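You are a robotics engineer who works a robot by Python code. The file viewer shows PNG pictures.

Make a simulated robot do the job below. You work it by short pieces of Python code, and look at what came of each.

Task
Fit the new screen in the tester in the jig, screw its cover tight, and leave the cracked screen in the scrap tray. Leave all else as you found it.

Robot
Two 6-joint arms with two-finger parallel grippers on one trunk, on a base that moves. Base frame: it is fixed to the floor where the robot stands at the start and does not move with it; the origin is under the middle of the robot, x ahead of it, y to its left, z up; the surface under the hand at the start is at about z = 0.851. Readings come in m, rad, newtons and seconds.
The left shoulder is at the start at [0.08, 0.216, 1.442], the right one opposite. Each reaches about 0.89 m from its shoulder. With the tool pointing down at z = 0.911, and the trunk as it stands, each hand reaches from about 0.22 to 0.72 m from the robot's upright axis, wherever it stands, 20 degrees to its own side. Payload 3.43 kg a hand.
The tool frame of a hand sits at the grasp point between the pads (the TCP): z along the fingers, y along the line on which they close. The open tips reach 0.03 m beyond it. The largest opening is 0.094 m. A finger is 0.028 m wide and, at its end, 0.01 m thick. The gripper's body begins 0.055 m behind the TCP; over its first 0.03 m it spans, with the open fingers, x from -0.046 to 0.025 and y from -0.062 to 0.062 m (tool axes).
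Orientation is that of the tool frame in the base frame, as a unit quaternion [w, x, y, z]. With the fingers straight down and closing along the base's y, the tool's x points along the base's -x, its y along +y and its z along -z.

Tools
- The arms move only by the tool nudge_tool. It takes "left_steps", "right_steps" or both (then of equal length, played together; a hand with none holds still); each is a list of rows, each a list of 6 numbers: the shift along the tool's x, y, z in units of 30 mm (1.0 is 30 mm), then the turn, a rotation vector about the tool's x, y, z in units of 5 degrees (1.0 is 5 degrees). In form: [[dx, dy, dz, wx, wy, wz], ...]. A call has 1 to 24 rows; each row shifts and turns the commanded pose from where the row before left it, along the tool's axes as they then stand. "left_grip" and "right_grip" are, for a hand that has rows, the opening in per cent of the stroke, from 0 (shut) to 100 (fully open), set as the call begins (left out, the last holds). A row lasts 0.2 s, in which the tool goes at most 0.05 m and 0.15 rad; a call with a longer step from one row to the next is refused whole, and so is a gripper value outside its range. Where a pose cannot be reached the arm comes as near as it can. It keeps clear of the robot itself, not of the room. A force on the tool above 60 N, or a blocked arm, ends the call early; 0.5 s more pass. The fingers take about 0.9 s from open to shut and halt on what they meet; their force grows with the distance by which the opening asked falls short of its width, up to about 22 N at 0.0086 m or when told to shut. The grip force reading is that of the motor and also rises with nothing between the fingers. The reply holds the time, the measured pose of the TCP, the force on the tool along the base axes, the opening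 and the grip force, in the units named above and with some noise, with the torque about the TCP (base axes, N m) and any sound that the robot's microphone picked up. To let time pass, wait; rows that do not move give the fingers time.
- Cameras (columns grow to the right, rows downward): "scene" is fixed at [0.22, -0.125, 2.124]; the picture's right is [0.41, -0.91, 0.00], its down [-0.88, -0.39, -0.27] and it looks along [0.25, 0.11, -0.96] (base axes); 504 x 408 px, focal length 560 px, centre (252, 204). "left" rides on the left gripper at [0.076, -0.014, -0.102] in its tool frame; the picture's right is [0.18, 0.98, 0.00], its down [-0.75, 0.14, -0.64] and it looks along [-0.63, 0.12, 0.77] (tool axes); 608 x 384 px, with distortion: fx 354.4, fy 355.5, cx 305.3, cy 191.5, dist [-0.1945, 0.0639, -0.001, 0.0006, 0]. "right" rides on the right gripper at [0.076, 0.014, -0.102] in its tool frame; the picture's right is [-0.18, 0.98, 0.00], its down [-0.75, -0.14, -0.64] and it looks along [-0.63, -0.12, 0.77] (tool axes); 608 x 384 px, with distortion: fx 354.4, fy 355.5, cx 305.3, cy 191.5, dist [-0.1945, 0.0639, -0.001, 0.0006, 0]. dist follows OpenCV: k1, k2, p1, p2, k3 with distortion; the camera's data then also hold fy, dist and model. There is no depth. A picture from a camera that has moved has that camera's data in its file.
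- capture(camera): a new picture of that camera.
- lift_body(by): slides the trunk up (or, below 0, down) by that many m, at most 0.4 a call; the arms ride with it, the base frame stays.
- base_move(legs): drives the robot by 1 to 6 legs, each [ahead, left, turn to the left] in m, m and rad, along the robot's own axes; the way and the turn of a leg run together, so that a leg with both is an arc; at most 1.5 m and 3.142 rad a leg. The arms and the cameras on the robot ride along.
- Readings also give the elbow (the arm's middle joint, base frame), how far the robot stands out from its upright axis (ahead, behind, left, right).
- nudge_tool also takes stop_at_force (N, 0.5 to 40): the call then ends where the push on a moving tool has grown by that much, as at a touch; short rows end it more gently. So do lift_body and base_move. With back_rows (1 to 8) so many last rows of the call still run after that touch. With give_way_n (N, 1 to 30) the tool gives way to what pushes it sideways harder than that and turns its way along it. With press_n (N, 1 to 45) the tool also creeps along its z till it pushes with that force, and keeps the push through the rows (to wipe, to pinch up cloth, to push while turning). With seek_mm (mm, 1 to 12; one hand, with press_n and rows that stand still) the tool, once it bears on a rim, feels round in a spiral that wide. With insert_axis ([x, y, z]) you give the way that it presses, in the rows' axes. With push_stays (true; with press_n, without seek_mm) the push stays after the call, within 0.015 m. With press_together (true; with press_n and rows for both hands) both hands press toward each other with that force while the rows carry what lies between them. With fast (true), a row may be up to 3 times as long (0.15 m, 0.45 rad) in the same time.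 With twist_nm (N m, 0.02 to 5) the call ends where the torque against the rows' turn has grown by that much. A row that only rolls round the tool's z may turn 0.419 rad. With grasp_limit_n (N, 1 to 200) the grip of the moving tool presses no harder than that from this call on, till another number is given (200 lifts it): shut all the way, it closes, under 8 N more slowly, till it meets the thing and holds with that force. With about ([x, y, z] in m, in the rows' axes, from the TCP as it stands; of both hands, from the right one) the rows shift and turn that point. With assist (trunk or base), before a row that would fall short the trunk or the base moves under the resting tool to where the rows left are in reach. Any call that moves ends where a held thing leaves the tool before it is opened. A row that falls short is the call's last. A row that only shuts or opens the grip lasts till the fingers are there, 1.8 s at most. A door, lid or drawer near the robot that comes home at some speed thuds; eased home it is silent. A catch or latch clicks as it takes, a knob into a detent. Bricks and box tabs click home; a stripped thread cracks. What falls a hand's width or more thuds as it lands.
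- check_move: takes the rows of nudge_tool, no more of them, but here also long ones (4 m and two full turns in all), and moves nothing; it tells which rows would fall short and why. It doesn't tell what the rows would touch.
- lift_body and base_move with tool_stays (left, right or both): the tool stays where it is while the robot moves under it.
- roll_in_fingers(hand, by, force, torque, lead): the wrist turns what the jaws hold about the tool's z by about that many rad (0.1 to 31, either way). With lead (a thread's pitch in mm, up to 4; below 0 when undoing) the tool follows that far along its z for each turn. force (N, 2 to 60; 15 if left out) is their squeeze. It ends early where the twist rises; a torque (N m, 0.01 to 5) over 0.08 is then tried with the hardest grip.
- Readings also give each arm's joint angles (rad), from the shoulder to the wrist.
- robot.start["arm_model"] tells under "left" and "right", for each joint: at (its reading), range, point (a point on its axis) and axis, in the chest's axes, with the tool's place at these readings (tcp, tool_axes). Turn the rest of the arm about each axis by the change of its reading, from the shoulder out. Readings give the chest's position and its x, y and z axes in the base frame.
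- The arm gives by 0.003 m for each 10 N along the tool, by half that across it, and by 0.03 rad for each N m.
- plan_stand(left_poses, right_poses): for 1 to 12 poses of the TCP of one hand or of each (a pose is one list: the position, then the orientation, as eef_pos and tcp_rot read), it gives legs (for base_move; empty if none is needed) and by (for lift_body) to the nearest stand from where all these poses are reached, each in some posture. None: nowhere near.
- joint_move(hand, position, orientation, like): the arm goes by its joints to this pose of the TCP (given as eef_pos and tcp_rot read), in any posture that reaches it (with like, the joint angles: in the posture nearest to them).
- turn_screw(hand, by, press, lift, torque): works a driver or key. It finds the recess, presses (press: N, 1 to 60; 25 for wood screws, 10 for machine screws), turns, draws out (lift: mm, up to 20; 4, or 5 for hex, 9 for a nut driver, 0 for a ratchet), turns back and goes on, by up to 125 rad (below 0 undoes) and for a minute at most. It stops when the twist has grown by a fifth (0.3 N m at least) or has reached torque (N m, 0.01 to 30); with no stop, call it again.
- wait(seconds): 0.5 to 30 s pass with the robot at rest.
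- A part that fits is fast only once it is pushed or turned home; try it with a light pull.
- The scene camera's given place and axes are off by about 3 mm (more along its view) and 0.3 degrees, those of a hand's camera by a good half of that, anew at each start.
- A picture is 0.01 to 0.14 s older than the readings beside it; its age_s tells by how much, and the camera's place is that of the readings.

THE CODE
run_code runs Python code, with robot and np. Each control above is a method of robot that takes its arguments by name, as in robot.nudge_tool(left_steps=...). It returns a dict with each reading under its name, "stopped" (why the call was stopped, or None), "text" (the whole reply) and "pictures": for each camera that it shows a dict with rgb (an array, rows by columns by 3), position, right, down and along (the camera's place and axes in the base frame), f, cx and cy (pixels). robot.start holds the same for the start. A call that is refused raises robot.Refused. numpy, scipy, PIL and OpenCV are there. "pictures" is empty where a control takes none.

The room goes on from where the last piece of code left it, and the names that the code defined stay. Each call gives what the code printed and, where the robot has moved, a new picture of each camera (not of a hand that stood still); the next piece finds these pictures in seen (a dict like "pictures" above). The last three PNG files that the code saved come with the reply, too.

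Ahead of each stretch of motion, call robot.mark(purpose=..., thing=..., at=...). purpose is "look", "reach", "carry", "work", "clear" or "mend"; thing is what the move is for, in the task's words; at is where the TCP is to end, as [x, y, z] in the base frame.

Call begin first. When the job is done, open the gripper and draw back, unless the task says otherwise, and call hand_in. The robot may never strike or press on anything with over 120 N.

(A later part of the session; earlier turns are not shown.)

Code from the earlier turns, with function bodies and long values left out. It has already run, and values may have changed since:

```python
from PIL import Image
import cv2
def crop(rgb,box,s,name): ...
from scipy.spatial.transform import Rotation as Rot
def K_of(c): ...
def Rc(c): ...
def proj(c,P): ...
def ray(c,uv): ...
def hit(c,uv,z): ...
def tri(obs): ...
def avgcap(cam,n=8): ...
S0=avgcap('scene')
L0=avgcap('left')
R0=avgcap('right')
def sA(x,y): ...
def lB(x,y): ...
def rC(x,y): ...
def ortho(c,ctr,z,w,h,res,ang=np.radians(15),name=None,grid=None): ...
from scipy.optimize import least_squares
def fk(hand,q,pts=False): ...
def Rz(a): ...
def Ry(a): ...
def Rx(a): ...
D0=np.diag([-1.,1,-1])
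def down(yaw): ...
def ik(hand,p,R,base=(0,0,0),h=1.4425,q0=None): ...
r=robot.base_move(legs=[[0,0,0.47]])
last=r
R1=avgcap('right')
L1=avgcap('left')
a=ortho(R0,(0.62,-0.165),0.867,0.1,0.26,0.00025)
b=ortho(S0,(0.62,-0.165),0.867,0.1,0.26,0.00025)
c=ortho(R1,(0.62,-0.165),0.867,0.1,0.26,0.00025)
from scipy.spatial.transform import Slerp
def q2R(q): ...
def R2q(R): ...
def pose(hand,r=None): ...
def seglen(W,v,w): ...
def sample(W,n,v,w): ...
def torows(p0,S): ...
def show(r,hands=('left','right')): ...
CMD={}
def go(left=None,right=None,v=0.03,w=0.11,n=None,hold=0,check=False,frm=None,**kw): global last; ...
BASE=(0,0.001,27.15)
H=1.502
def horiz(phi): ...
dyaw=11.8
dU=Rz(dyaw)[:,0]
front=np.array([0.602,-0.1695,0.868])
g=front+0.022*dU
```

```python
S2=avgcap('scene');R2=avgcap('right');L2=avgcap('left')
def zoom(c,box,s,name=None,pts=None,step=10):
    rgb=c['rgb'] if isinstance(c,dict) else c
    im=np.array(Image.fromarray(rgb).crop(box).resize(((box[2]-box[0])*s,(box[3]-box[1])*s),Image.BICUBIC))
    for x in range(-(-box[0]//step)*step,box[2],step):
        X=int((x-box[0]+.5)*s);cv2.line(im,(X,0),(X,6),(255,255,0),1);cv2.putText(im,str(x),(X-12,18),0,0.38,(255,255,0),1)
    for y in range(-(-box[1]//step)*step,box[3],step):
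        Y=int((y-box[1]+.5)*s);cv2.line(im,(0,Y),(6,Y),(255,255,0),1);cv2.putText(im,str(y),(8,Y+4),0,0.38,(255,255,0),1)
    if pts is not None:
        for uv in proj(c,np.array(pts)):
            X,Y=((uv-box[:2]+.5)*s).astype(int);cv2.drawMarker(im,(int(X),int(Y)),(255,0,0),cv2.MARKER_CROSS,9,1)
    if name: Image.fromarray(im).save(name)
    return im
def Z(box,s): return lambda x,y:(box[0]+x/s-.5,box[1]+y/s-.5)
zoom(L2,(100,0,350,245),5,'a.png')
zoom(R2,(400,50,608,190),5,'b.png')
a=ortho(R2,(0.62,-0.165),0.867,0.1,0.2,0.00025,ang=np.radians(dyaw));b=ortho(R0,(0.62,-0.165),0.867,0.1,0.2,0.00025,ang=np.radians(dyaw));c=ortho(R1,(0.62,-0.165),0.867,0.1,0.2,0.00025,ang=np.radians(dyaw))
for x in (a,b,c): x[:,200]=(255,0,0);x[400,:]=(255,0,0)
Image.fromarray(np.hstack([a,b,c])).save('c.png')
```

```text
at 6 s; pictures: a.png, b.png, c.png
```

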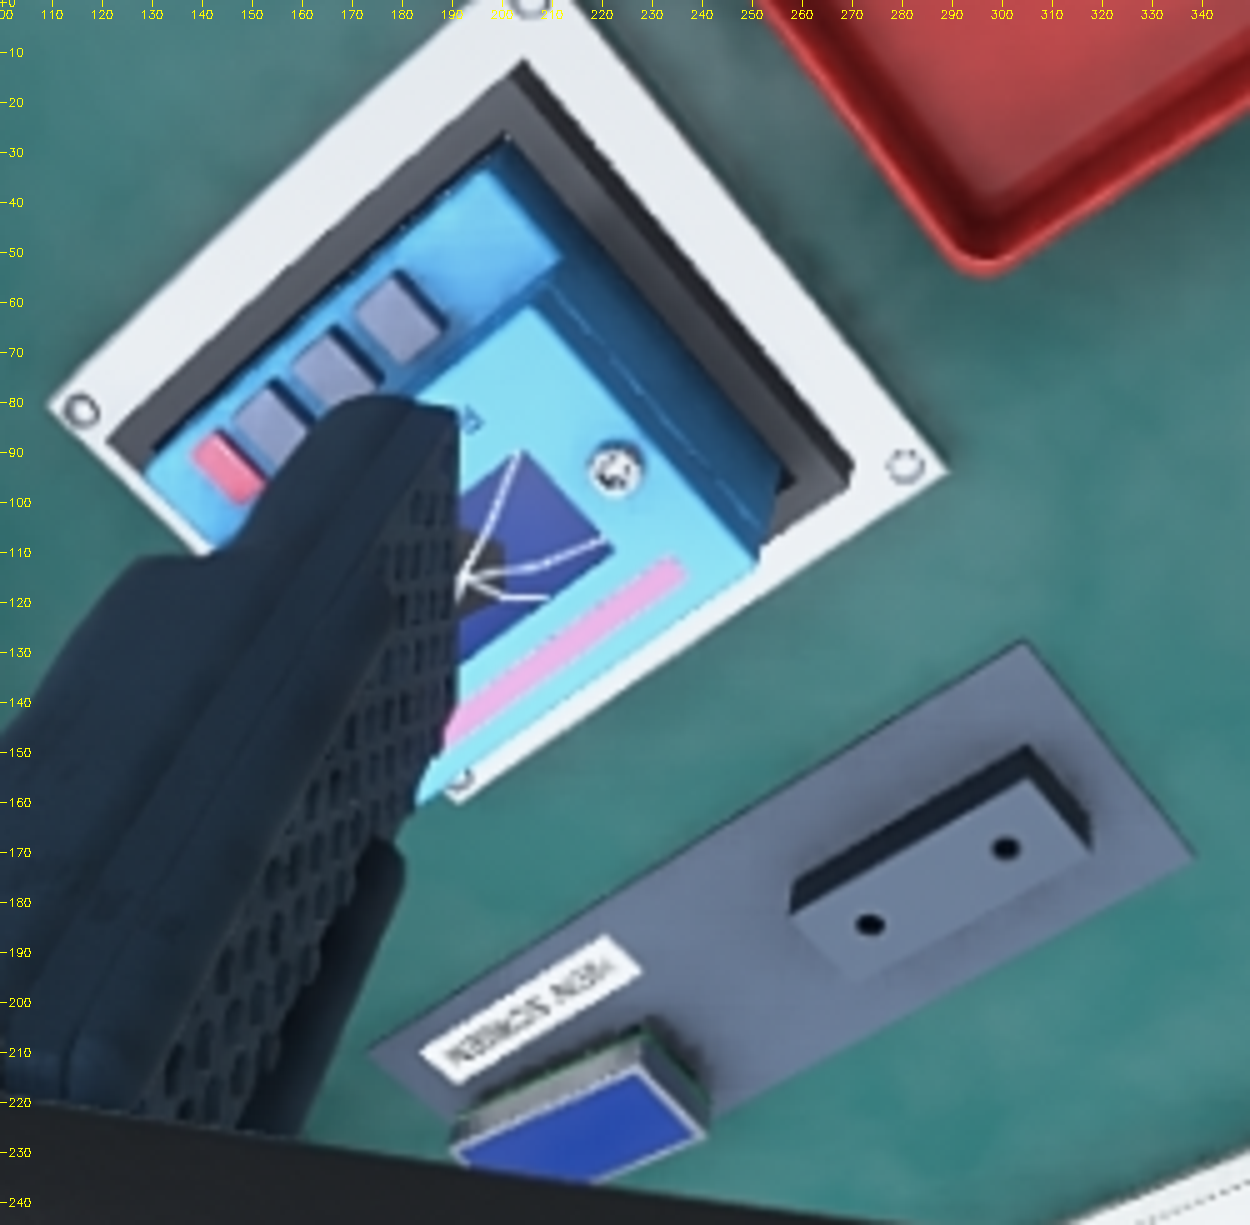

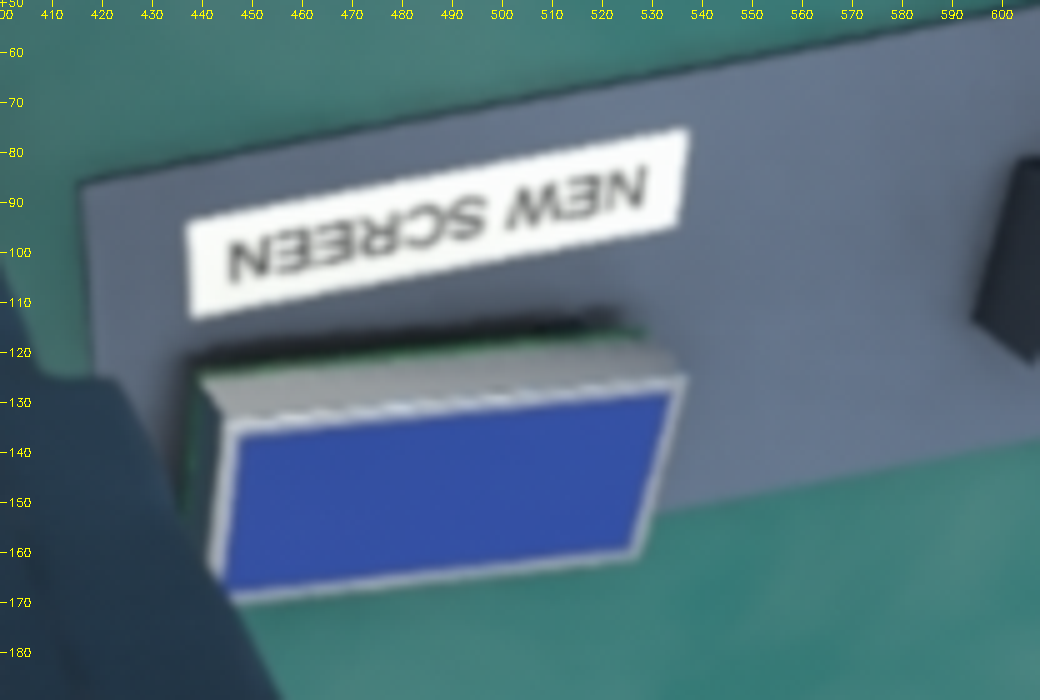

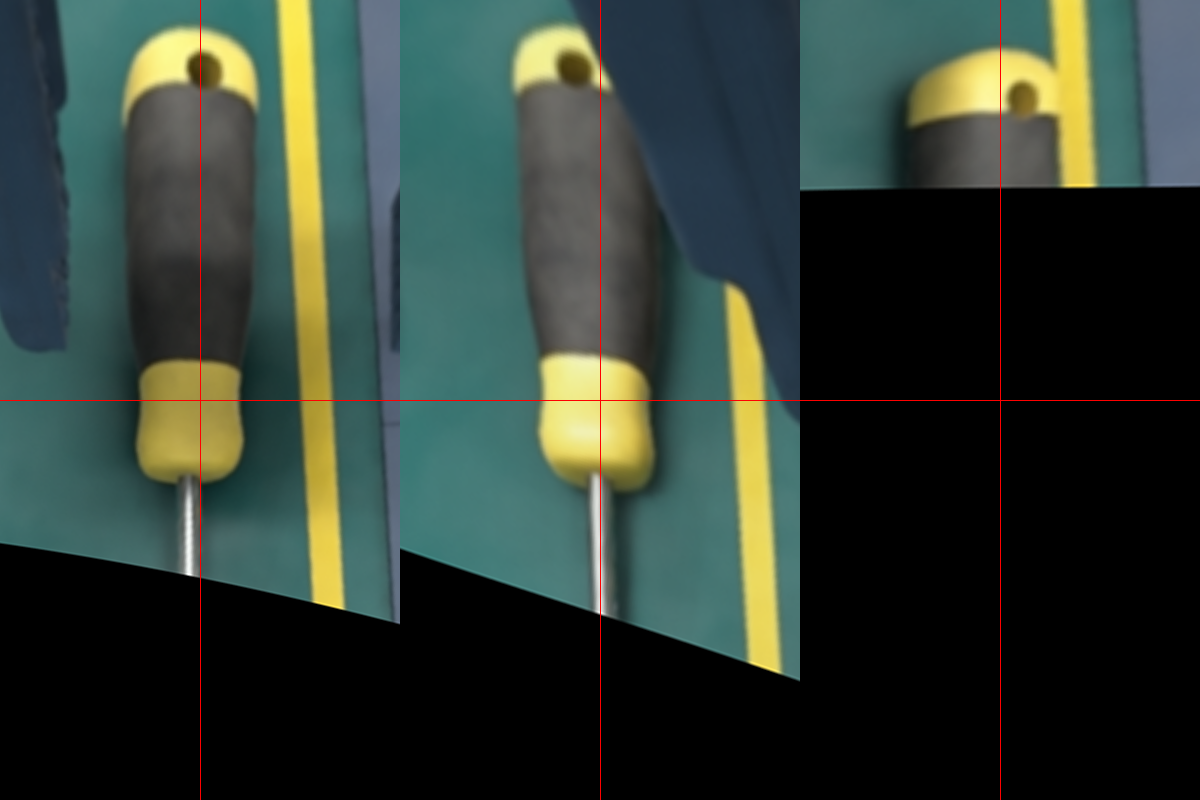

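```python
l2=Z((100,0),5);r2=Z((400,50),5);r1=Z((90,0),3)
IM=dict(S0=S0,L0=L0,R0=R0,R1=R1,R2=R2,L2=L2)
OBS=dict(
 jigTR=dict(S0=sA(517,413),L0=lB(167,124),L2=l2(459,805)),
 jigTL=dict(S0=sA(126,354),L0=lB(843,10),L2=l2(949,473)),
 jigBR=dict(S0=sA(467,753),L2=l2(47,405)),
 matBL=dict(S0=sA(180,255),L0=lB(845,237),L2=l2(1024,640)),
 matTL=dict(S0=sA(215,70),L0=lB(914,545),L2=l2(1195,858),R1=r1(1027,132)),
 matBR=dict(S0=sA(764,338),R0=rC(665,250),R2=r2(80,187),L2=l2(367,1052)),
 matTR=dict(S0=sA(790,155),R0=rC(667,518),R1=r1(360,108)),
 labBL=dict(S0=sA(538,285),L0=lB(281,355),L2=l2(606,934),R2=r2(690,128)),
 labTL=dict(S0=sA(546,248),L0=lB(306,414),L2=l2(643,970),R2=r2(678,225)),
 labBR=dict(S0=sA(731,317),L0=lB(29,392),L2=l2(418,1053),R2=r2(186,222)),
 labTR=dict(S0=sA(738,275),L0=lB(61,450),L2=l2(457,1085),R2=r2(191,320)),
 scrBL=dict(S0=sA(571,209),L0=lB(257,503),L2=l2(639,1062),R2=r2(688,375)),
 scrBR=dict(S0=sA(748,252),L0=lB(13,510),R0=rC(774,372),L2=l2(449,1151),R2=r2(224,421)),
 scrTR=dict(S0=sA(767,173),L0=lB(70,617),R0=rC(757,493),R1=r1(369,78)),
 scrTL=dict(S0=sA(594,130),L0=lB(303,614),L2=l2(709,1136),R2=r2(640,558),R1=r1(587,98)),
 blkBR=dict(S0=sA(413,218),L0=lB(476,412),L2=l2(789,915)),
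 blkTL=dict(L0=lB(813,487),L2=l2(1093,857),R1=r1(1015,61)),
 hL=dict(S0=sA(272,162),L2=l2(1005.5,848.5),R1=r1(974,17)),
 hR=dict(S0=sA(376,179),L2=l2(870,925),R1=r1(844,7)),
 s1=dict(S0=sA(177,466),L2=l2(613,472)),
 covTL=dict(S0=sA(171,391),L2=l2(759,567)),
 covBL=dict(S0=sA(144,554),L2=l2(530,304)),
 covTR=dict(S0=sA(446,432),L2=l2(413,807)),
)
CAL={k:np.zeros(6) for k in 'SLR'}
def cor(c,k,cal=None,extra=None):
    x=(cal or CAL)[k]+(0 if extra is None else extra);R=Rc(c);R2_=R@Rot.from_rotvec(x[3:]).as_matrix()
    d=dict(c);d['position']=c['position']+R@x[:3];d['right'],d['down'],d['along']=R2_.T;return d
PRI={}
EXTRA=[]
def bundle(verbose=True):
    global CAL,PT,IMX
    names=list(OBS);ims=[k for k in IM if k[0]!='S']
    P0=[tri([(cor(IM[k],k[0]),uv) for k,uv in OBS[n].items()])[0] for n in names]
    def un(x): return {k:x[6*i:6*i+6] for i,k in enumerate('SLR')},{k:x[18+6*i:24+6*i] for i,k in enumerate(ims)},dict(zip(names,x[18+6*len(ims):].reshape(-1,3)))
    def f(x):
        cal,ex,P=un(x);r=[]
        for k in IM:
            ns=[n for n in names if k in OBS[n]]
            if ns: r.append(((proj(cor(IM[k],k[0],cal,ex.get(k)),np.array([P[n] for n in ns]))-[OBS[n][k] for n in ns])/0.5).ravel())
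        r.append(cal['S']/[.003,.003,.006,.005,.005,.005])
        for k in 'LR': r.append(cal[k]/[.0018,.0018,.003,.003,.003,.003])
        for k in ims: r.append(ex[k]/[.0004,.0004,.0004,.001,.001,.001])
        for n,(z,s) in PRI.items(): r.append([(P[n][2]-z)/s])
        for g_ in EXTRA: r.append(g_(cal,P))
        return np.concatenate(r)
    s=least_squares(f,np.r_[np.concatenate([CAL[k] for k in 'SLR']),np.zeros(6*len(ims)),np.ravel(P0)],loss='soft_l1',x_scale=1e-3)
    CAL,IMX,PT=un(s.x)
    for k in CAL: print(k,(CAL[k][:3]*1000).round(1),np.degrees(CAL[k][3:]).round(2))
    if verbose:
      for n in names: print(n,PT[n],'res',max(np.abs(proj(cor(IM[k],k[0],None,IMX.get(k)),PT[n])[0]-uv).max() for k,uv in OBS[n].items()).round(1))
bundle()
print('shaft0',tri([(cor(S0,'S'),sA(927,470)),(cor(R0,'R'),rC(386,190)),(cor(R2,'R'),(304,46))]))
print('tip',hit(cor(S0,'S'),sA(874,775),0.855))
zoom(L2,(30,130,110,200),8,'a.png')
```

```text
S [-0.4  0.2  4.6] [-0.23 -0.14  0.02]
L [0.9 1.3 5.8] [-0.08 -0.01  0.05]
R [-0.7  0.4 -0.5] [ 0.01 -0.14  0.07]
jigTR [ 0.5674 -0.0339  0.8552] res 0.3
jigTL [0.5328 0.0935 0.8575] res 0.4
jigBR [ 0.456  -0.0644  0.8539] res 0.0
matBL [0.5755 0.0936 0.8487] res 0.2
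matTL [0.6398 0.1108 0.8494] res 0.4
matBR [ 0.6273 -0.0998  0.8497] res 0.3
matTR [ 0.6912 -0.0832  0.8511] res 0.4
labBL [ 0.6138 -0.0231  0.8509] res 0.3
labTL [ 0.6265 -0.0199  0.8513] res 0.4
labBR [ 0.6307 -0.0859  0.8506] res 0.4
labTR [ 0.6438 -0.0824  0.8511] res 0.3
scrBL [ 0.6382 -0.0237  0.8693] res 0.3
scrBR [ 0.648  -0.0827  0.869 ] res 0.8
scrTR [ 0.6752 -0.0785  0.8698] res 0.3
scrTL [ 0.6653 -0.0192  0.8695] res 0.4
blkBR [0.6146 0.0246 0.8629] res 0.1
blkTL [0.6204 0.0924 0.8642] res 0.6
hL [0.6131 0.0759 0.8641] res 0.1
hR [0.6224 0.0409 0.8642] res 0.3
s1 [0.4929 0.0545 0.9079] res 0.3
covTL [0.5177 0.0679 0.9043] res 0.6
covBL [0.4648 0.0531 0.9025] res 0.3
covTR [ 0.5432 -0.0178  0.896 ] res 0.6
shaft0 (array([ 0.603 , -0.1669,  0.8604]), [array([0.1, 0.5]), array([ 0. , -0.7]), array([0.9, 2.7])])
tip [ 0.5029 -0.1887  0.855 ]
at 6 s; pictures: a.png
```

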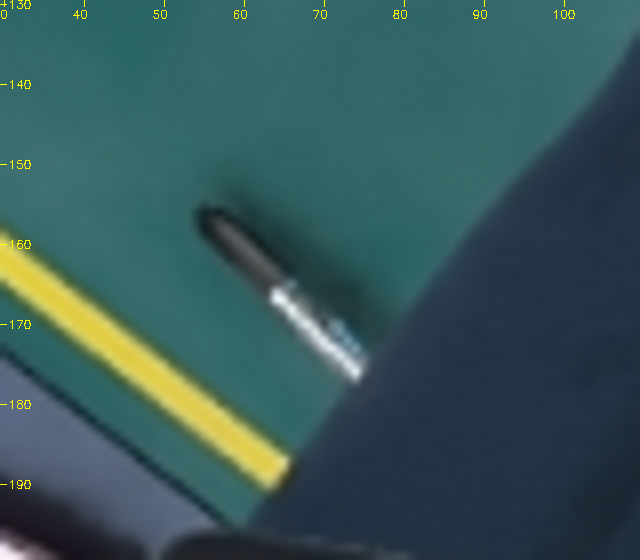

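```python
tip0,res=tri([(cor(S0,'S'),sA(874,775)),(cor(L2,'L'),(54.2,155.4))]);print('tip',tip0,res)
front=np.array([0.6018,-0.1668,0.862]);g=front+0.021*dU
robot.mark(purpose="reach",thing="screwdriver",at=[g[0],g[1],0.8845])
go(right=((g[0],g[1],0.8845),down(dyaw)),v=0.02)
print(last['right_force'])
if abs(last['right_force'][2])<4:
    last=robot.nudge_tool(right_steps=[[0]*6],right_grip=0);show(last,('right',))
PICK=pose('right')
```

```text
tip [ 0.503  -0.1888  0.8532] [array([-0. ,  0.1]), array([0.2, 0.2])]
t 7.5 stopped: None
right [ 0.6202 -0.1623  0.884 ] x [-0.98  -0.201  0.   ] z [ 0.    -0.002 -1.   ] F [-0.4, -0.5, -0.2] T [0.01, 0.01, 0.05] w 0.0579 gf 0.1
  > right joints allow a turn about the tool's z of: [3.142, -2.793]
  err right [-2.2  0.2 -0.5] [-0.11 -0.01 -0.21]
[-0.4, -0.5, -0.2]
t 8.8 stopped: None
right [ 0.623  -0.1619  0.8836] x [-0.978 -0.207  0.001] z [-0.003  0.006 -1.   ] F [-0.3, 1.6, 0.5] T [-0.02, -0.03, -0.01] w 0.0284 gf 22.3
  > right joints allow a turn about the tool's z of: [3.142, -2.793]
at 9 s; pictures: scene, right
```

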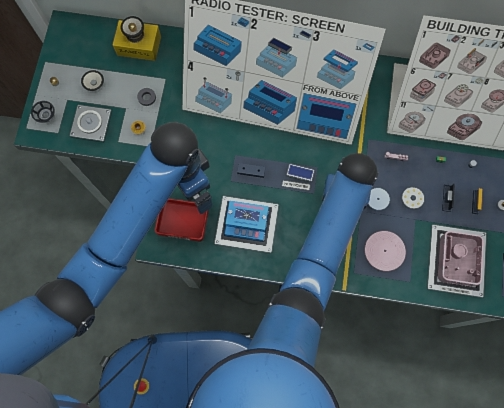

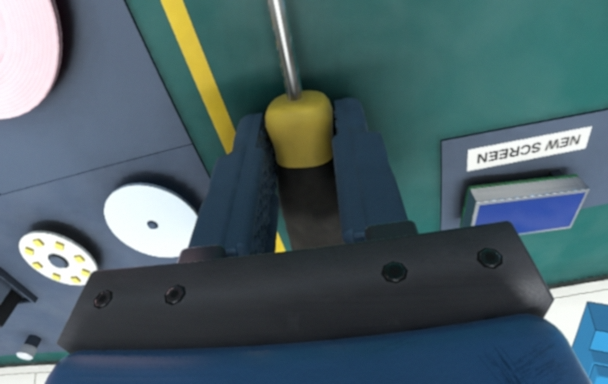

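```python
R3=avgcap('right');S3=avgcap('scene')
HO=np.array([0.5,-0.09,1.035]);RHO=Rz(80)@Ry(-85.5)@D0
pHO=HO-0.020*RHO[:,2]
Wr=[(PICK[0]+[0,0,0.06],PICK[1]),(pHO,RHO)]
Wl=[((0.525,0.01,1.16),down(-17)),((0.5,-0.09,1.17),down(-10))]
go(left=Wl,right=Wr,check=True)
robot.mark(purpose="carry",thing="screwdriver",at=list(pHO))
go(left=Wl,right=Wr,left_grip=66)
```

```text
left hand would fall short: row 18, 19, 20, 21 (row 18: the arm would meet the robot's body; short by 0.01 m and 0.017 rad; no clear posture reaches the last pose from here; it does with the base -0.071 m ahead and -0.071 to the left; it does with the tool turned by [-0.262, 0.052, 0.0] rad about the base axes; with assist the robot looks for a place from which the rows are in reach)
t 12.9 stopped: None
left [ 0.5113 -0.0512  1.1677] x [-0.976  0.219  0.004] z [-0.004  0.002 -1.   ] F [0.1, 0.7, 0.2] T [0.0, 0.02, 0.03] w 0.0621 gf 0.1
right [ 0.5119 -0.1156  1.0264] x [-0.164 -0.209 -0.964] z [ 0.268  0.931 -0.248] F [-0.2, 0.1, -0.8] T [0.03, -0.01, 0.0] w 0.0284 gf 22.2
  > left hand out of reach, approached as far as the arm can: row 18 (row 18: the arm would meet the robot's body; short by 0.01 m and 0.017 rad)
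  > left joints allow a turn about the tool's z of: [3.142, -2.618]
  > right joints allow a turn about the tool's z of: [4.538, -1.396]
  err left [11.3 38.8 -2.3] [ 0.13  0.22 -2.63]
  err right [ 15.4  -6.  -10.2] [-8.31  7.73 -6.96]
at 13 s; pictures: scene, right, left
```

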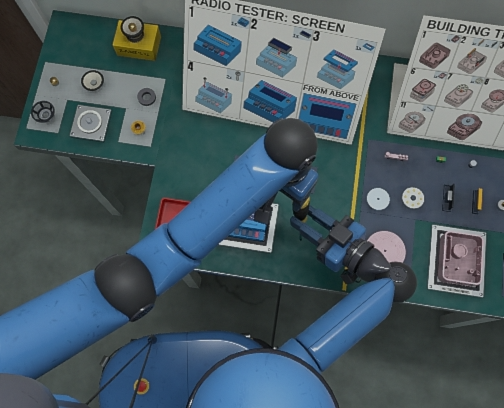

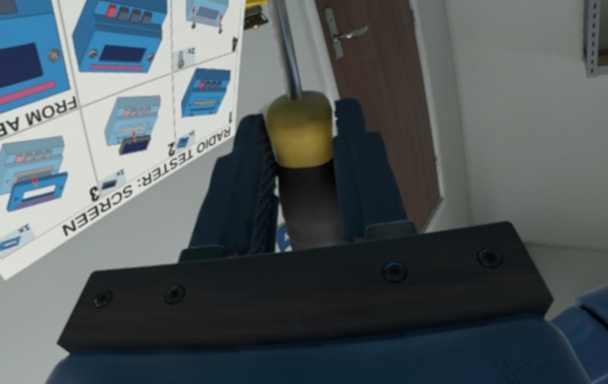

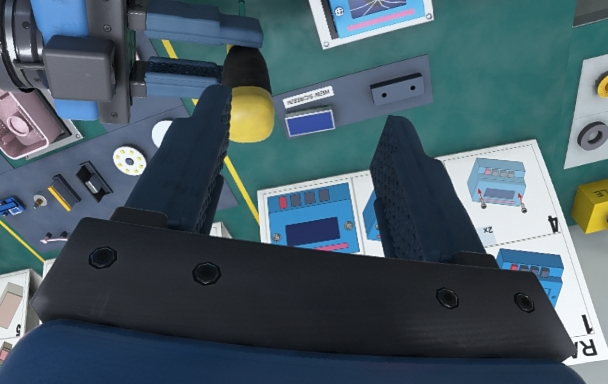

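```python
L4=avgcap('left');R4=avgcap('right');P4=dict(left=pose('left'),right=pose('right'))
print(last['text'])
def chk(hand,W):
    return robot.check_move(**{hand+'_steps':torows(pose(hand),[(np.array(p,float),R) for p,R in W])})['text']
for p in [(0.515,-0.045,1.10),(0.525,-0.045,1.10),(0.53,-0.04,1.10),(0.515,-0.027,1.075),(0.515,-0.035,1.075),(0.515,-0.042,1.075),(0.493,0.055,1.12)]:
    print(p,chk('left',[(p,down(-10))]))
zoom(L4,(270,0,450,150),6,'a.png')
```

```text
time_s: 12.9
left_eef_pos: [0.5113, -0.0512, 1.1677]
left_tcp_rot: [-0.002, 0.11, 0.994, 0.001]
left_force: [0.1, 0.7, 0.2]
left_wrist_torque: [0.0, 0.02, 0.03]
left_gripper_width: 0.0621
left_finger_force: 0.1
left_joint angles: [-0.955, 0.855, 0.0, 1.087, 0.002, -1.946, 0.258]
left_elbow: [0.2365, 0.091, 1.2921]
left hand out of reach, approached as far as the arm can: row 18 (row 18: the arm would meet the robot's body; short by 0.01 m and 0.017 rad)
right_eef_pos: [0.5119, -0.1156, 1.0264]
right_tcp_rot: [0.471, -0.443, 0.654, 0.393]
right_force: [-0.2, 0.1, -0.8]
right_wrist_torque: [0.03, -0.01, 0.0]
right_gripper_width: 0.0284
right_finger_force: 22.2
right_joint angles: [0.96, -0.073, 0.0, 1.569, 1.3, -1.751, -1.597]
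right_elbow: [0.1784, -0.1589, 1.1379]
left joints allow a turn about the tool's z of: [3.142, -2.618]
right joints allow a turn about the tool's z of: [4.538, -1.396]
trunk travel left (down, up): [-0.833, 0.007]
robot x, y, heading: [0.0009, 0.0035, 0.473]
stands out: [0.485, 0.386, 0.365, 0.538]
chest position: [0.0002, 0.0011, 1.5019]
chest axes: [[0.8897, 0.4566, -0.0004], [-0.4566, 0.8897, 0.0001], [0.0004, 0.0001, 1.0]]
(0.515, -0.045, 1.1) every row is in reach
(0.525, -0.045, 1.1) every row is in reach
(0.53, -0.04, 1.1) every row is in reach
(0.515, -0.027, 1.075) every row is in reach
(0.515, -0.035, 1.075) every row is in reach
(0.515, -0.042, 1.075) every row is in reach
(0.493, 0.055, 1.12) every row is in reach
at 13 s; pictures: scene, a.png
```

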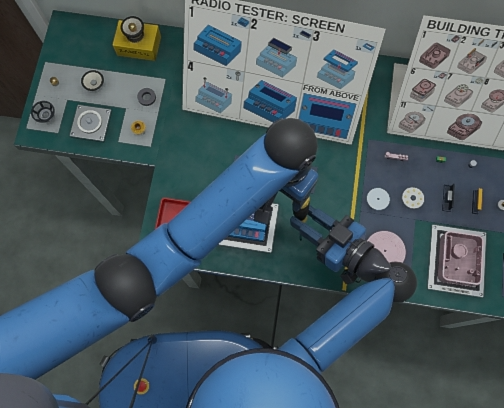

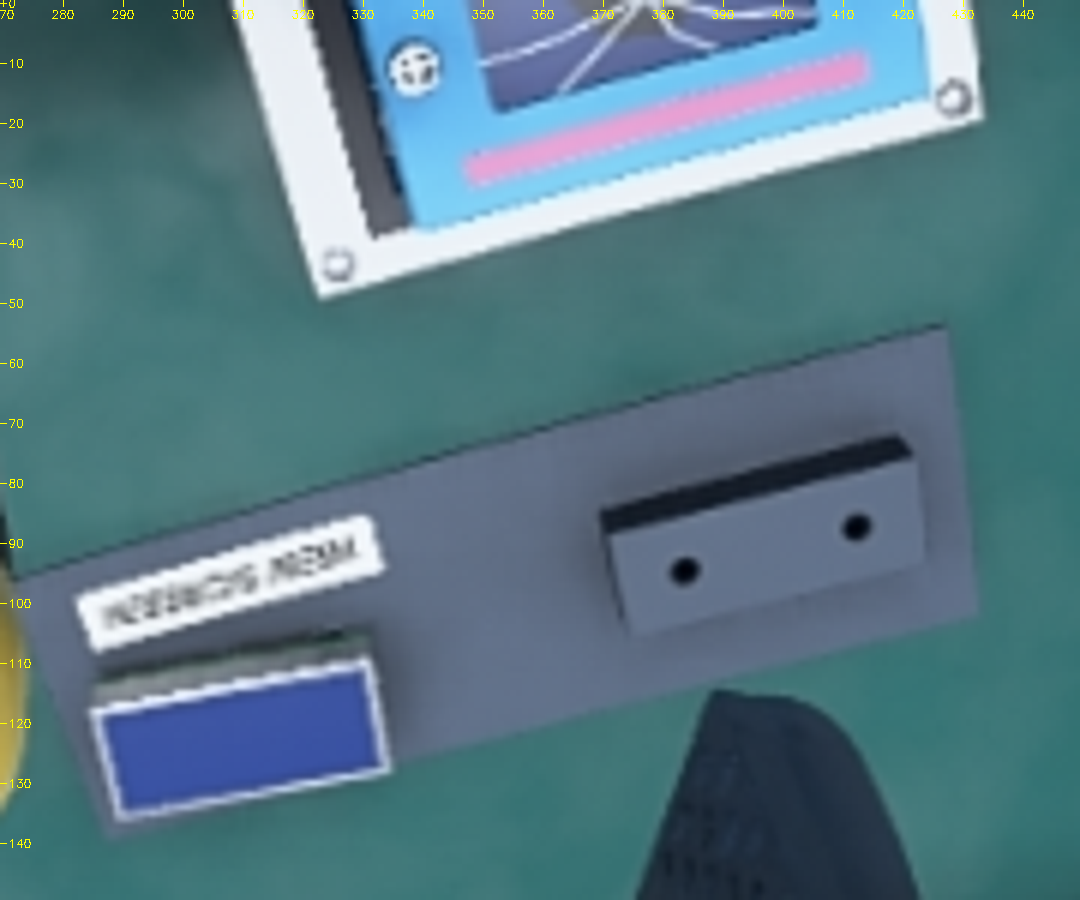

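```python
l4=Z((270,0),6);IM['L4']=L4
for n,uv in dict(jigTR=(319,299),jigTL=(985,118),matBL=(946,324),matTL=(980,614),matTR=(106,839),labBL=(369,514),labTL=(386,569),labBR=(75,598),labTR=(94,654),scrBL=(372,655),scrBR=(90,708),scrTR=(117,823),scrTL=(392,772),blkBR=(607,536),blkTL=(926,562),hL=(856.5,527.5),hR=(684.5,571),covTL=(930,95),covTR=(418,233)).items(): OBS[n]['L4']=l4(*uv)
OBS['s2']=dict(S0=sA(414,503),L4=l4(413,71))
HO=np.array([0.525,-0.046,1.04]);RHO=Rz(78)@Ry(-85.5)@D0
pHO=HO-0.020*RHO[:,2]
print(chk('right',[(pHO,RHO)]))
robot.mark(purpose="carry",thing="screwdriver",at=list(pHO))
go(left=((0.525,-0.046,1.17),down(-12)),right=(pHO,RHO),v=0.02)
```

```text
every row is in reach
t 14.4 stopped: None
left [ 0.5245 -0.0463  1.1693] x [-0.978  0.211 -0.001] z [-0.001 -0.008 -1.   ] F [0.2, 0.3, 0.0] T [0.0, 0.04, -0.01] w 0.0621 gf 0.0
right [ 0.5201 -0.0664  1.0406] x [-0.019 -0.075 -0.997] z [ 0.203  0.976 -0.078] F [0.3, 0.3, -1.3] T [-0.01, -0.02, -0.02] w 0.0284 gf 22.5
  > left joints allow a turn about the tool's z of: [3.142, -2.618]
  > right joints allow a turn about the tool's z of: [4.712, -1.222]
  err left [-0.5 -0.3 -0.7] [-0.46  0.05 -0.17]
  err right [-0.8 -0.9 -1. ] [0.08 0.16 0.21]
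at 14 s; pictures: scene, right, left
```

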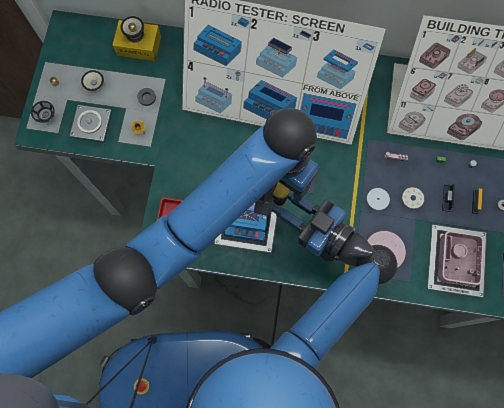

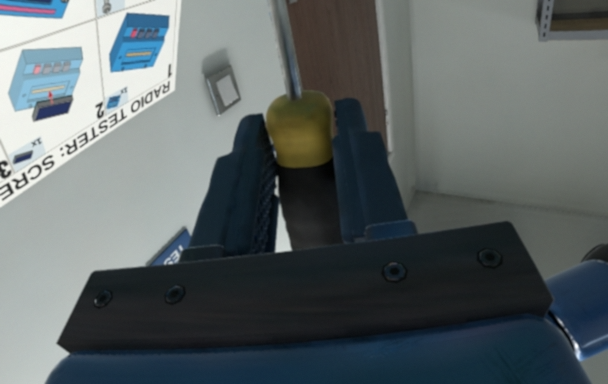

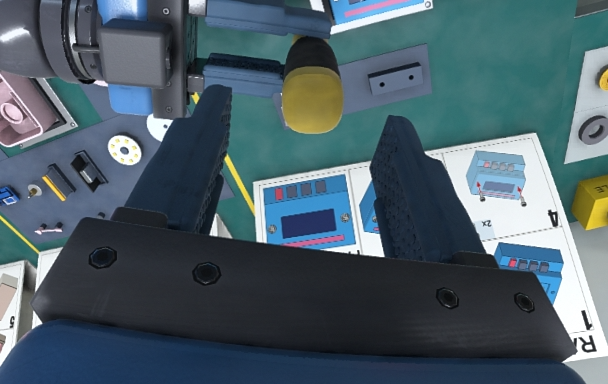

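```python
L5=avgcap('left');R5=avgcap('right');P5=dict(left=pose('left'),right=pose('right'))
bundle(False)
def axis_pts(P,xs): 
    p,R=P;return [p+R@np.array([x,0,0.020+x*np.tan(np.radians(4.5))]) for x in xs]
xs=[-0.085,-0.07,-0.04,0,0.021,0.035,0.05,0.06]
a=zoom(cor(R5,'R'),(240,0,380,260),4,None,axis_pts(P5['right'],xs))
b=zoom(cor(L5,'L'),(250,0,390,260),4,None,axis_pts(P5['right'],xs))
Image.fromarray(np.hstack([a,b])).save('a.png')
zoom(cor(L4,'L'),(180,0,320,160),4,'b.png',axis_pts(P4['right'],xs))
print(PT['s1'],PT['s2'],PT['covTL'],PT['covTR'],PT['covBL'])
```

```text
S [-0.3  0.4  7.2] [-0.24 -0.17 -0.01]
L [0.5 1.3 4.4] [-0.05  0.    0.02]
R [-0.1  0.2 -1.3] [ 0.02 -0.08  0.07]
[0.492  0.0545 0.9088] [ 0.5136 -0.0189  0.9041] [0.5175 0.0674 0.9034] [ 0.5422 -0.0174  0.8976] [0.4639 0.0531 0.9035]
at 14 s; pictures: a.png, b.png
```

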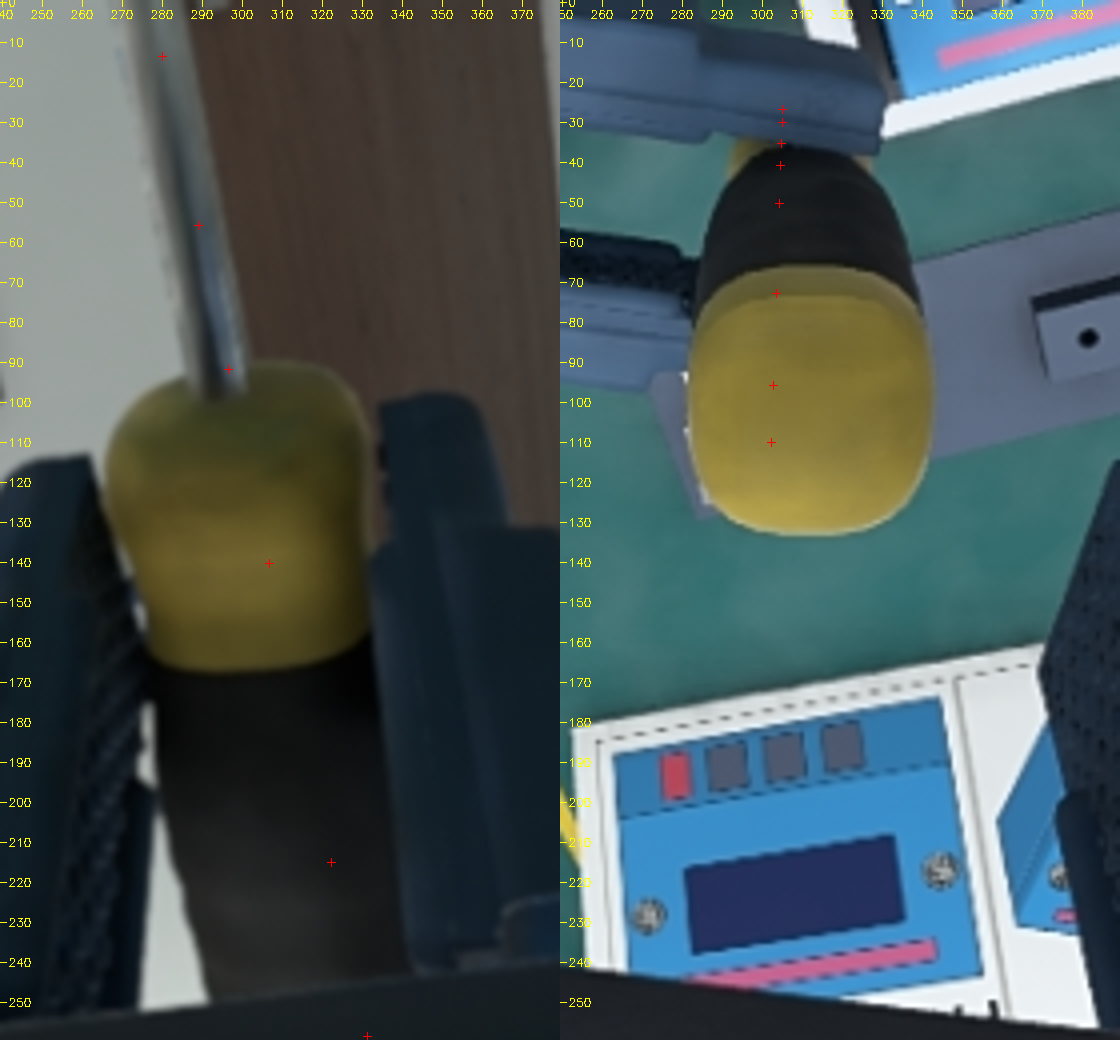

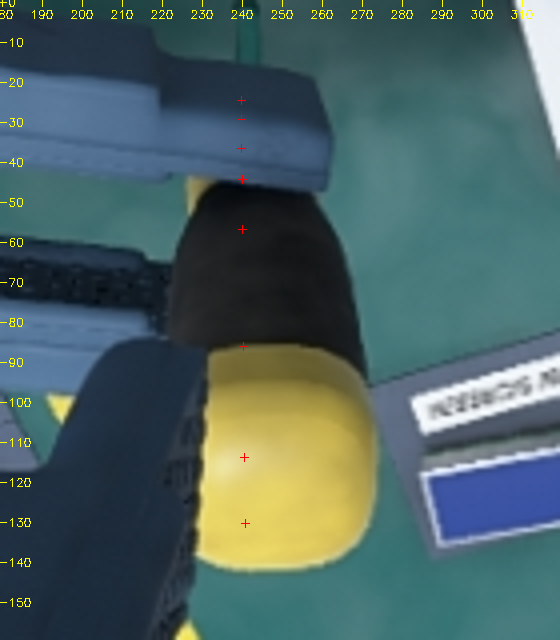

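```python
def tile(L,nc):
    h=max(x.shape[0] for x in L);w=max(x.shape[1] for x in L);nr=-(-len(L)//nc);o=np.zeros((nr*h,nc*w,3),np.uint8)
    for i,x in enumerate(L): o[i//nc*h:i//nc*h+x.shape[0],i%nc*w:i%nc*w+x.shape[1]]=x
    return o
def gam(c,g=0.6): d=dict(c);d['rgb']=(255*(c['rgb']/255.)**g).astype(np.uint8);return d
Image.fromarray(tile([zoom(gam(L1),(160,65,220,125),8),zoom(gam(L1),(395,110,455,170),8),zoom(gam(L4),(200,70,260,130),8),zoom(gam(L5),(360,100,420,160),8),zoom(gam(L5),(200,70,260,130),8)],2)).save('a.png')
Image.fromarray(tile([zoom(gam(R1),(160,115,220,175),8),zoom(gam(R1),(395,70,455,130),8),zoom(gam(R2),(200,105,260,165),8),zoom(gam(R2),(350,75,410,135),8)],2)).save('b.png')
```

```text
at 14 s; pictures: a.png, b.png
```

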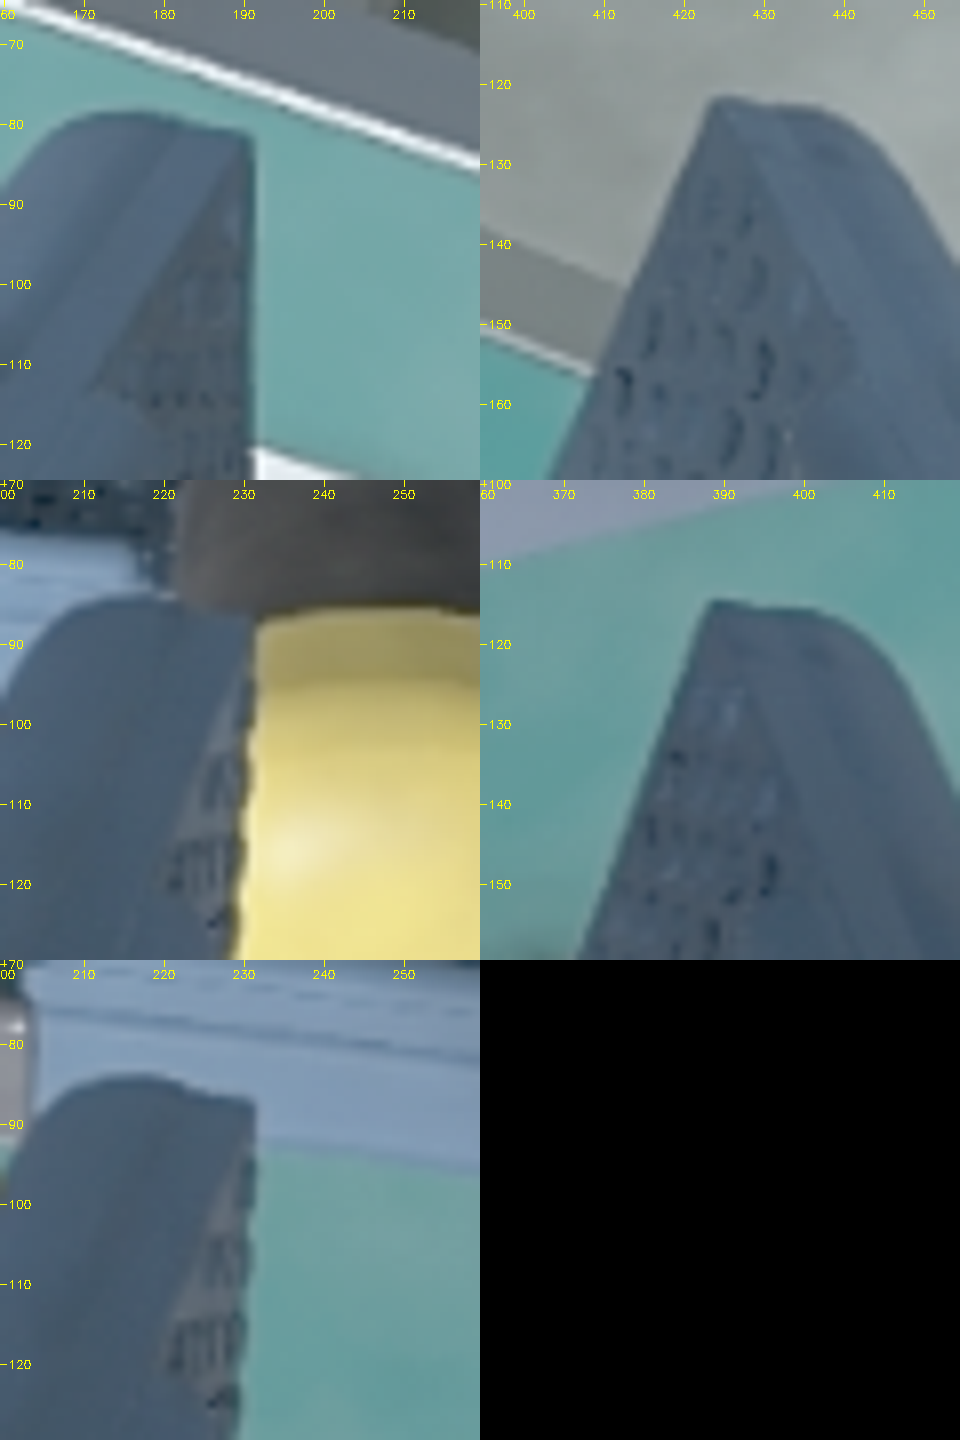

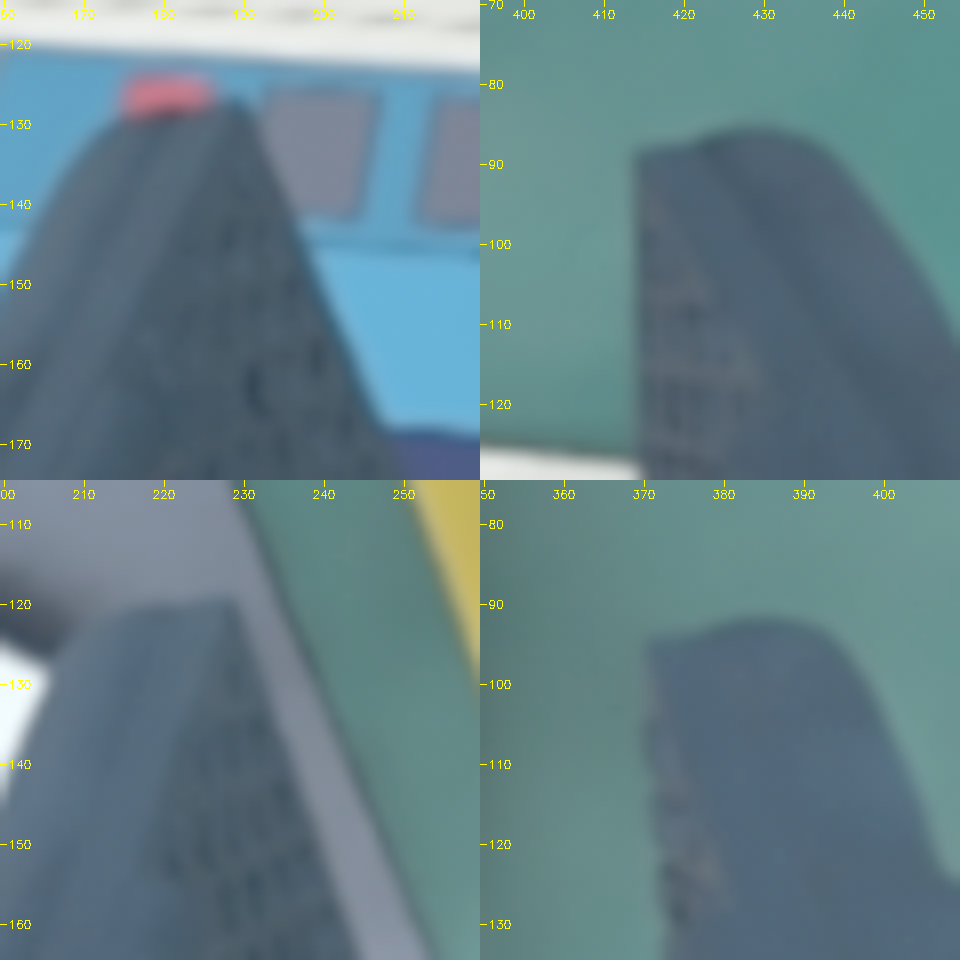

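```python
def toolcam(c,P):
    p,R=P;d=dict(c);d['position']=R.T@(c['position']-p)
    for k in ('right','down','along'): d[k]=R.T@c[k]
    return d
TC=dict(L=toolcam(L5,P5['left']),R=toolcam(R5,P5['right']))
for k in TC: print(k,TC[k]['position'],TC[k]['right'],TC[k]['along'])
print(toolcam(L4,P4['left'])['position'],toolcam(last['pictures']['left'],P5['left'])['position'] if last['pictures'] else None, toolcam(L0,pose('left',robot.start))['position'])
FO=[('L',-.047,(191.3,81)),('L',.047,(423.6,121.4)),('L',-.03105,(231.6,86.7)),('L',.03105,(388.2,114.3)),('R',-.0469,(189.7,126.8)),('R',.0469,(413.8,88.2)),('R',-.02895,(229,118.7)),('R',.02895,(370.3,94.2))]
for k in 'LR':
    s=least_squares(lambda x:np.concatenate([proj(TC[k],[x[0],y+x[1]+np.sign(y)*x[3],x[2]])[0]-uv for kk,y,uv in FO if kk==k]),[0.014,0,0.03,0]);print(k,s.x,s.fun.round(1))
    s=least_squares(lambda x:np.concatenate([proj(TC[k],[x[0],y+x[1],x[2]])[0]-uv for kk,y,uv in FO if kk==k]),[0.014,0,0.03]);print(k,s.x,s.fun.round(1))
```

```text
L [ 0.0762 -0.0138 -0.1024] [ 0.1832  0.9831 -0.0004] [-0.6303  0.1177  0.7674]
R [ 0.0754  0.0136 -0.103 ] [-0.1844  0.9829 -0.001 ] [-0.6341 -0.1182  0.7642]
[ 0.0768 -0.0145 -0.1017] None [ 0.0768 -0.0169 -0.1015]
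L [ 0.0166 -0.      0.0272  0.0009] [ 0.   0.3  0.2 -0.4 -0.1  0.4 -0.  -0.3]
L [ 0.0178 -0.0003  0.0244] [-0.3  0.3  0.5 -0.3  0.4  0.4 -0.5 -0.4]
R [ 0.011  -0.0015  0.0292  0.0008] [ 0.2 -0.3  0.2 -0.2 -0.2  0.1 -0.2  0.3]
R [ 0.0123 -0.0012  0.0266] [-0.1 -0.2  0.6 -0.2  0.3  0.1 -0.7  0.4]
at 14 s; pictures: none, as the robot has not moved
```

```python
def nomcam(c,sg):
    d=dict(c);d['position']=np.array([0.0762,-0.0142*sg,-0.1022]);d['right']=np.array([0.1835*sg,0.983,0]);d['along']=np.array([-0.6315,0.1179*sg,0.7663]);d['down']=np.cross(d['along'],d['right']);return d
TC=dict(L=nomcam(L5,1),R=nomcam(R5,-1))
def fing(cal,P): return np.concatenate([(proj(cor(TC[k],k,cal),[0.0138,y+np.sign(y)*0.0008,0.0295])[0]-uv)/[0.6,1.5] for k,y,uv in FO])
EXTRA[:]=[fing]
import inspect
src_sig=[.0008,.0008,.0008,.0015,.0015,.0015]
def bundle(verbose=True):
    global CAL,PT,IMX
    names=list(OBS);ims=[k for k in IM if k[0]!='S']
    P0=[tri([(cor(IM[k],k[0]),uv) for k,uv in OBS[n].items()])[0] for n in names]
    def un(x): return {k:x[6*i:6*i+6] for i,k in enumerate('SLR')},{k:x[18+6*i:24+6*i] for i,k in enumerate(ims)},dict(zip(names,x[18+6*len(ims):].reshape(-1,3)))
    def f(x):
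        cal,ex,P=un(x);r=[]
        for k in IM:
            ns=[n for n in names if k in OBS[n]]
            if ns: r.append(((proj(cor(IM[k],k[0],cal,ex.get(k)),np.array([P[n] for n in ns]))-[OBS[n][k] for n in ns])/0.4).ravel())
        r.append(cal['S']/[.003,.003,.006,.005,.005,.005])
        for k in 'LR': r.append(cal[k]/[.0018,.0018,.003,.003,.003,.003])
        for k in ims: r.append(ex[k]/src_sig)
        for n,(z,s) in PRI.items(): r.append([(P[n][2]-z)/s])
        for g_ in EXTRA: r.append(g_(cal,P))
        return np.concatenate(r)
    s=least_squares(f,np.r_[np.concatenate([CAL[k] for k in 'SLR']),np.zeros(6*len(ims)),np.ravel(P0)],loss='soft_l1',f_scale=2,x_scale=1e-3,max_nfev=25)
    CAL,IMX,PT=un(s.x)
    for k in CAL: print(k,(CAL[k][:3]*1000).round(1),np.degrees(CAL[k][3:]).round(2))
    for k in IMX: print('  ',k,(IMX[k][:3]*1000).round(1),np.degrees(IMX[k][3:]).round(2))
    if verbose:
      for n in names: print(n,PT[n],'res',max(np.abs(proj(cor(IM[k],k[0],None,IMX.get(k)),PT[n])[0]-uv).max() for k,uv in OBS[n].items()).round(1))
SAME=[['jigTR','jigTL','jigBR'],['matBL','matTL','matBR','matTR'],['labBL','labTL','labBR','labTR'],['scrBL','scrBR','scrTR','scrTL'],['blkBR','blkTL','hL','hR'],['s1','s2'],['covTL','covBL','covTR']]
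def same(cal,P): return np.concatenate([(np.array([P[n][2] for n in g_])-np.mean([P[n][2] for n in g_]))/0.0002 for g_ in SAME])
EXTRA.append(same)
bundle()
def ftips(P,w): 
    p,R=P;return [p+R@np.array([x,y,0.03]) for x in (-.014,.014) for y in (-w/2,w/2)]
a=zoom(cor(L5,'L'),(250,0,390,160),4,None,axis_pts(P5['right'],xs)+ftips(P5['right'],0.03))
b=zoom(cor(L4,'L'),(180,0,320,160),4,None,axis_pts(P4['right'],xs)+ftips(P4['right'],0.03))
c=zoom(cor(R5,'R'),(240,0,380,160),4,None,axis_pts(P5['right'],xs)+ftips(P5['right'],0.03))
Image.fromarray(tile([a,b,c],2)).save('a.png')
for h in ('left','right'):
    T,RR=fk(h,last[h+'_joint angles']);B=np.array(last['chest axes']).T
    print(h,B@T+last['chest position'],pose(h)[0],Rot.from_matrix(B@RR@pose(h)[1].T).as_rotvec(degrees=True))
```

```text
S [-0.3  0.8  9.1] [-0.27 -0.19 -0.06]
L [-0.1  0.4  3.5] [-0.04  0.03 -0.01]
R [ 0.7 -0.5 -1.5] [ 0.11 -0.07  0.03]
   L0 [1.2 0.1 0.1] [-0.01  0.04  0.03]
   R0 [0.  0.3 0.2] [ 0.01 -0.03  0.03]
   R1 [-0.5 -0.3  0. ] [ 0.01 -0.02 -0.  ]
   R2 [-0.1  0.  -0.2] [ 0.    0.01 -0.02]
   L2 [-0.3  0.1  0.1] [ 0.01 -0.01 -0.03]
   L4 [ 0.1  0.  -0.3] [-0.01 -0.    0.01]
jigTR [ 0.5647 -0.0331  0.8577] res 0.3
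jigTL [0.5306 0.0931 0.8577] res 0.6
jigBR [ 0.4536 -0.0632  0.8576] res 0.4
matBL [0.5725 0.0936 0.8515] res 0.3
matTL [0.6368 0.1106 0.8514] res 0.4
matBR [ 0.6248 -0.099   0.8515] res 0.2
matTR [ 0.6886 -0.0822  0.8516] res 0.7
labBL [ 0.6112 -0.0228  0.8528] res 0.4
labTL [ 0.6239 -0.0195  0.8529] res 0.3
labBR [ 0.628  -0.0851  0.8528] res 0.4
labTR [ 0.6411 -0.0817  0.8529] res 0.3
scrBL [ 0.6354 -0.0233  0.871 ] res 0.5
scrBR [ 0.6452 -0.0821  0.8709] res 0.7
scrTR [ 0.6726 -0.0778  0.8711] res 0.4
scrTL [ 0.6625 -0.0187  0.871 ] res 0.4
blkBR [0.6117 0.025  0.8653] res 0.3
blkTL [0.618  0.0922 0.8654] res 0.6
hL [0.6106 0.0759 0.8654] res 0.2
hR [0.6199 0.0411 0.8654] res 0.3
s1 [0.4906 0.0543 0.9093] res 0.4
covTL [0.5167 0.0671 0.9015] res 0.8
covBL [0.4631 0.052  0.9014] res 0.6
covTR [ 0.5396 -0.017   0.9012] res 1.1
s2 [ 0.5111 -0.0194  0.9093] res 0.1
left [ 0.524  -0.0456  1.1706] [ 0.5245 -0.0463  1.1693] [ 0.0329 -0.073   0.0096]
right [ 0.5198 -0.0654  1.0409] [ 0.5201 -0.0664  1.0406] [ 0.1082  0.0971 -0.1037]
at 14 s; pictures: a.png
```

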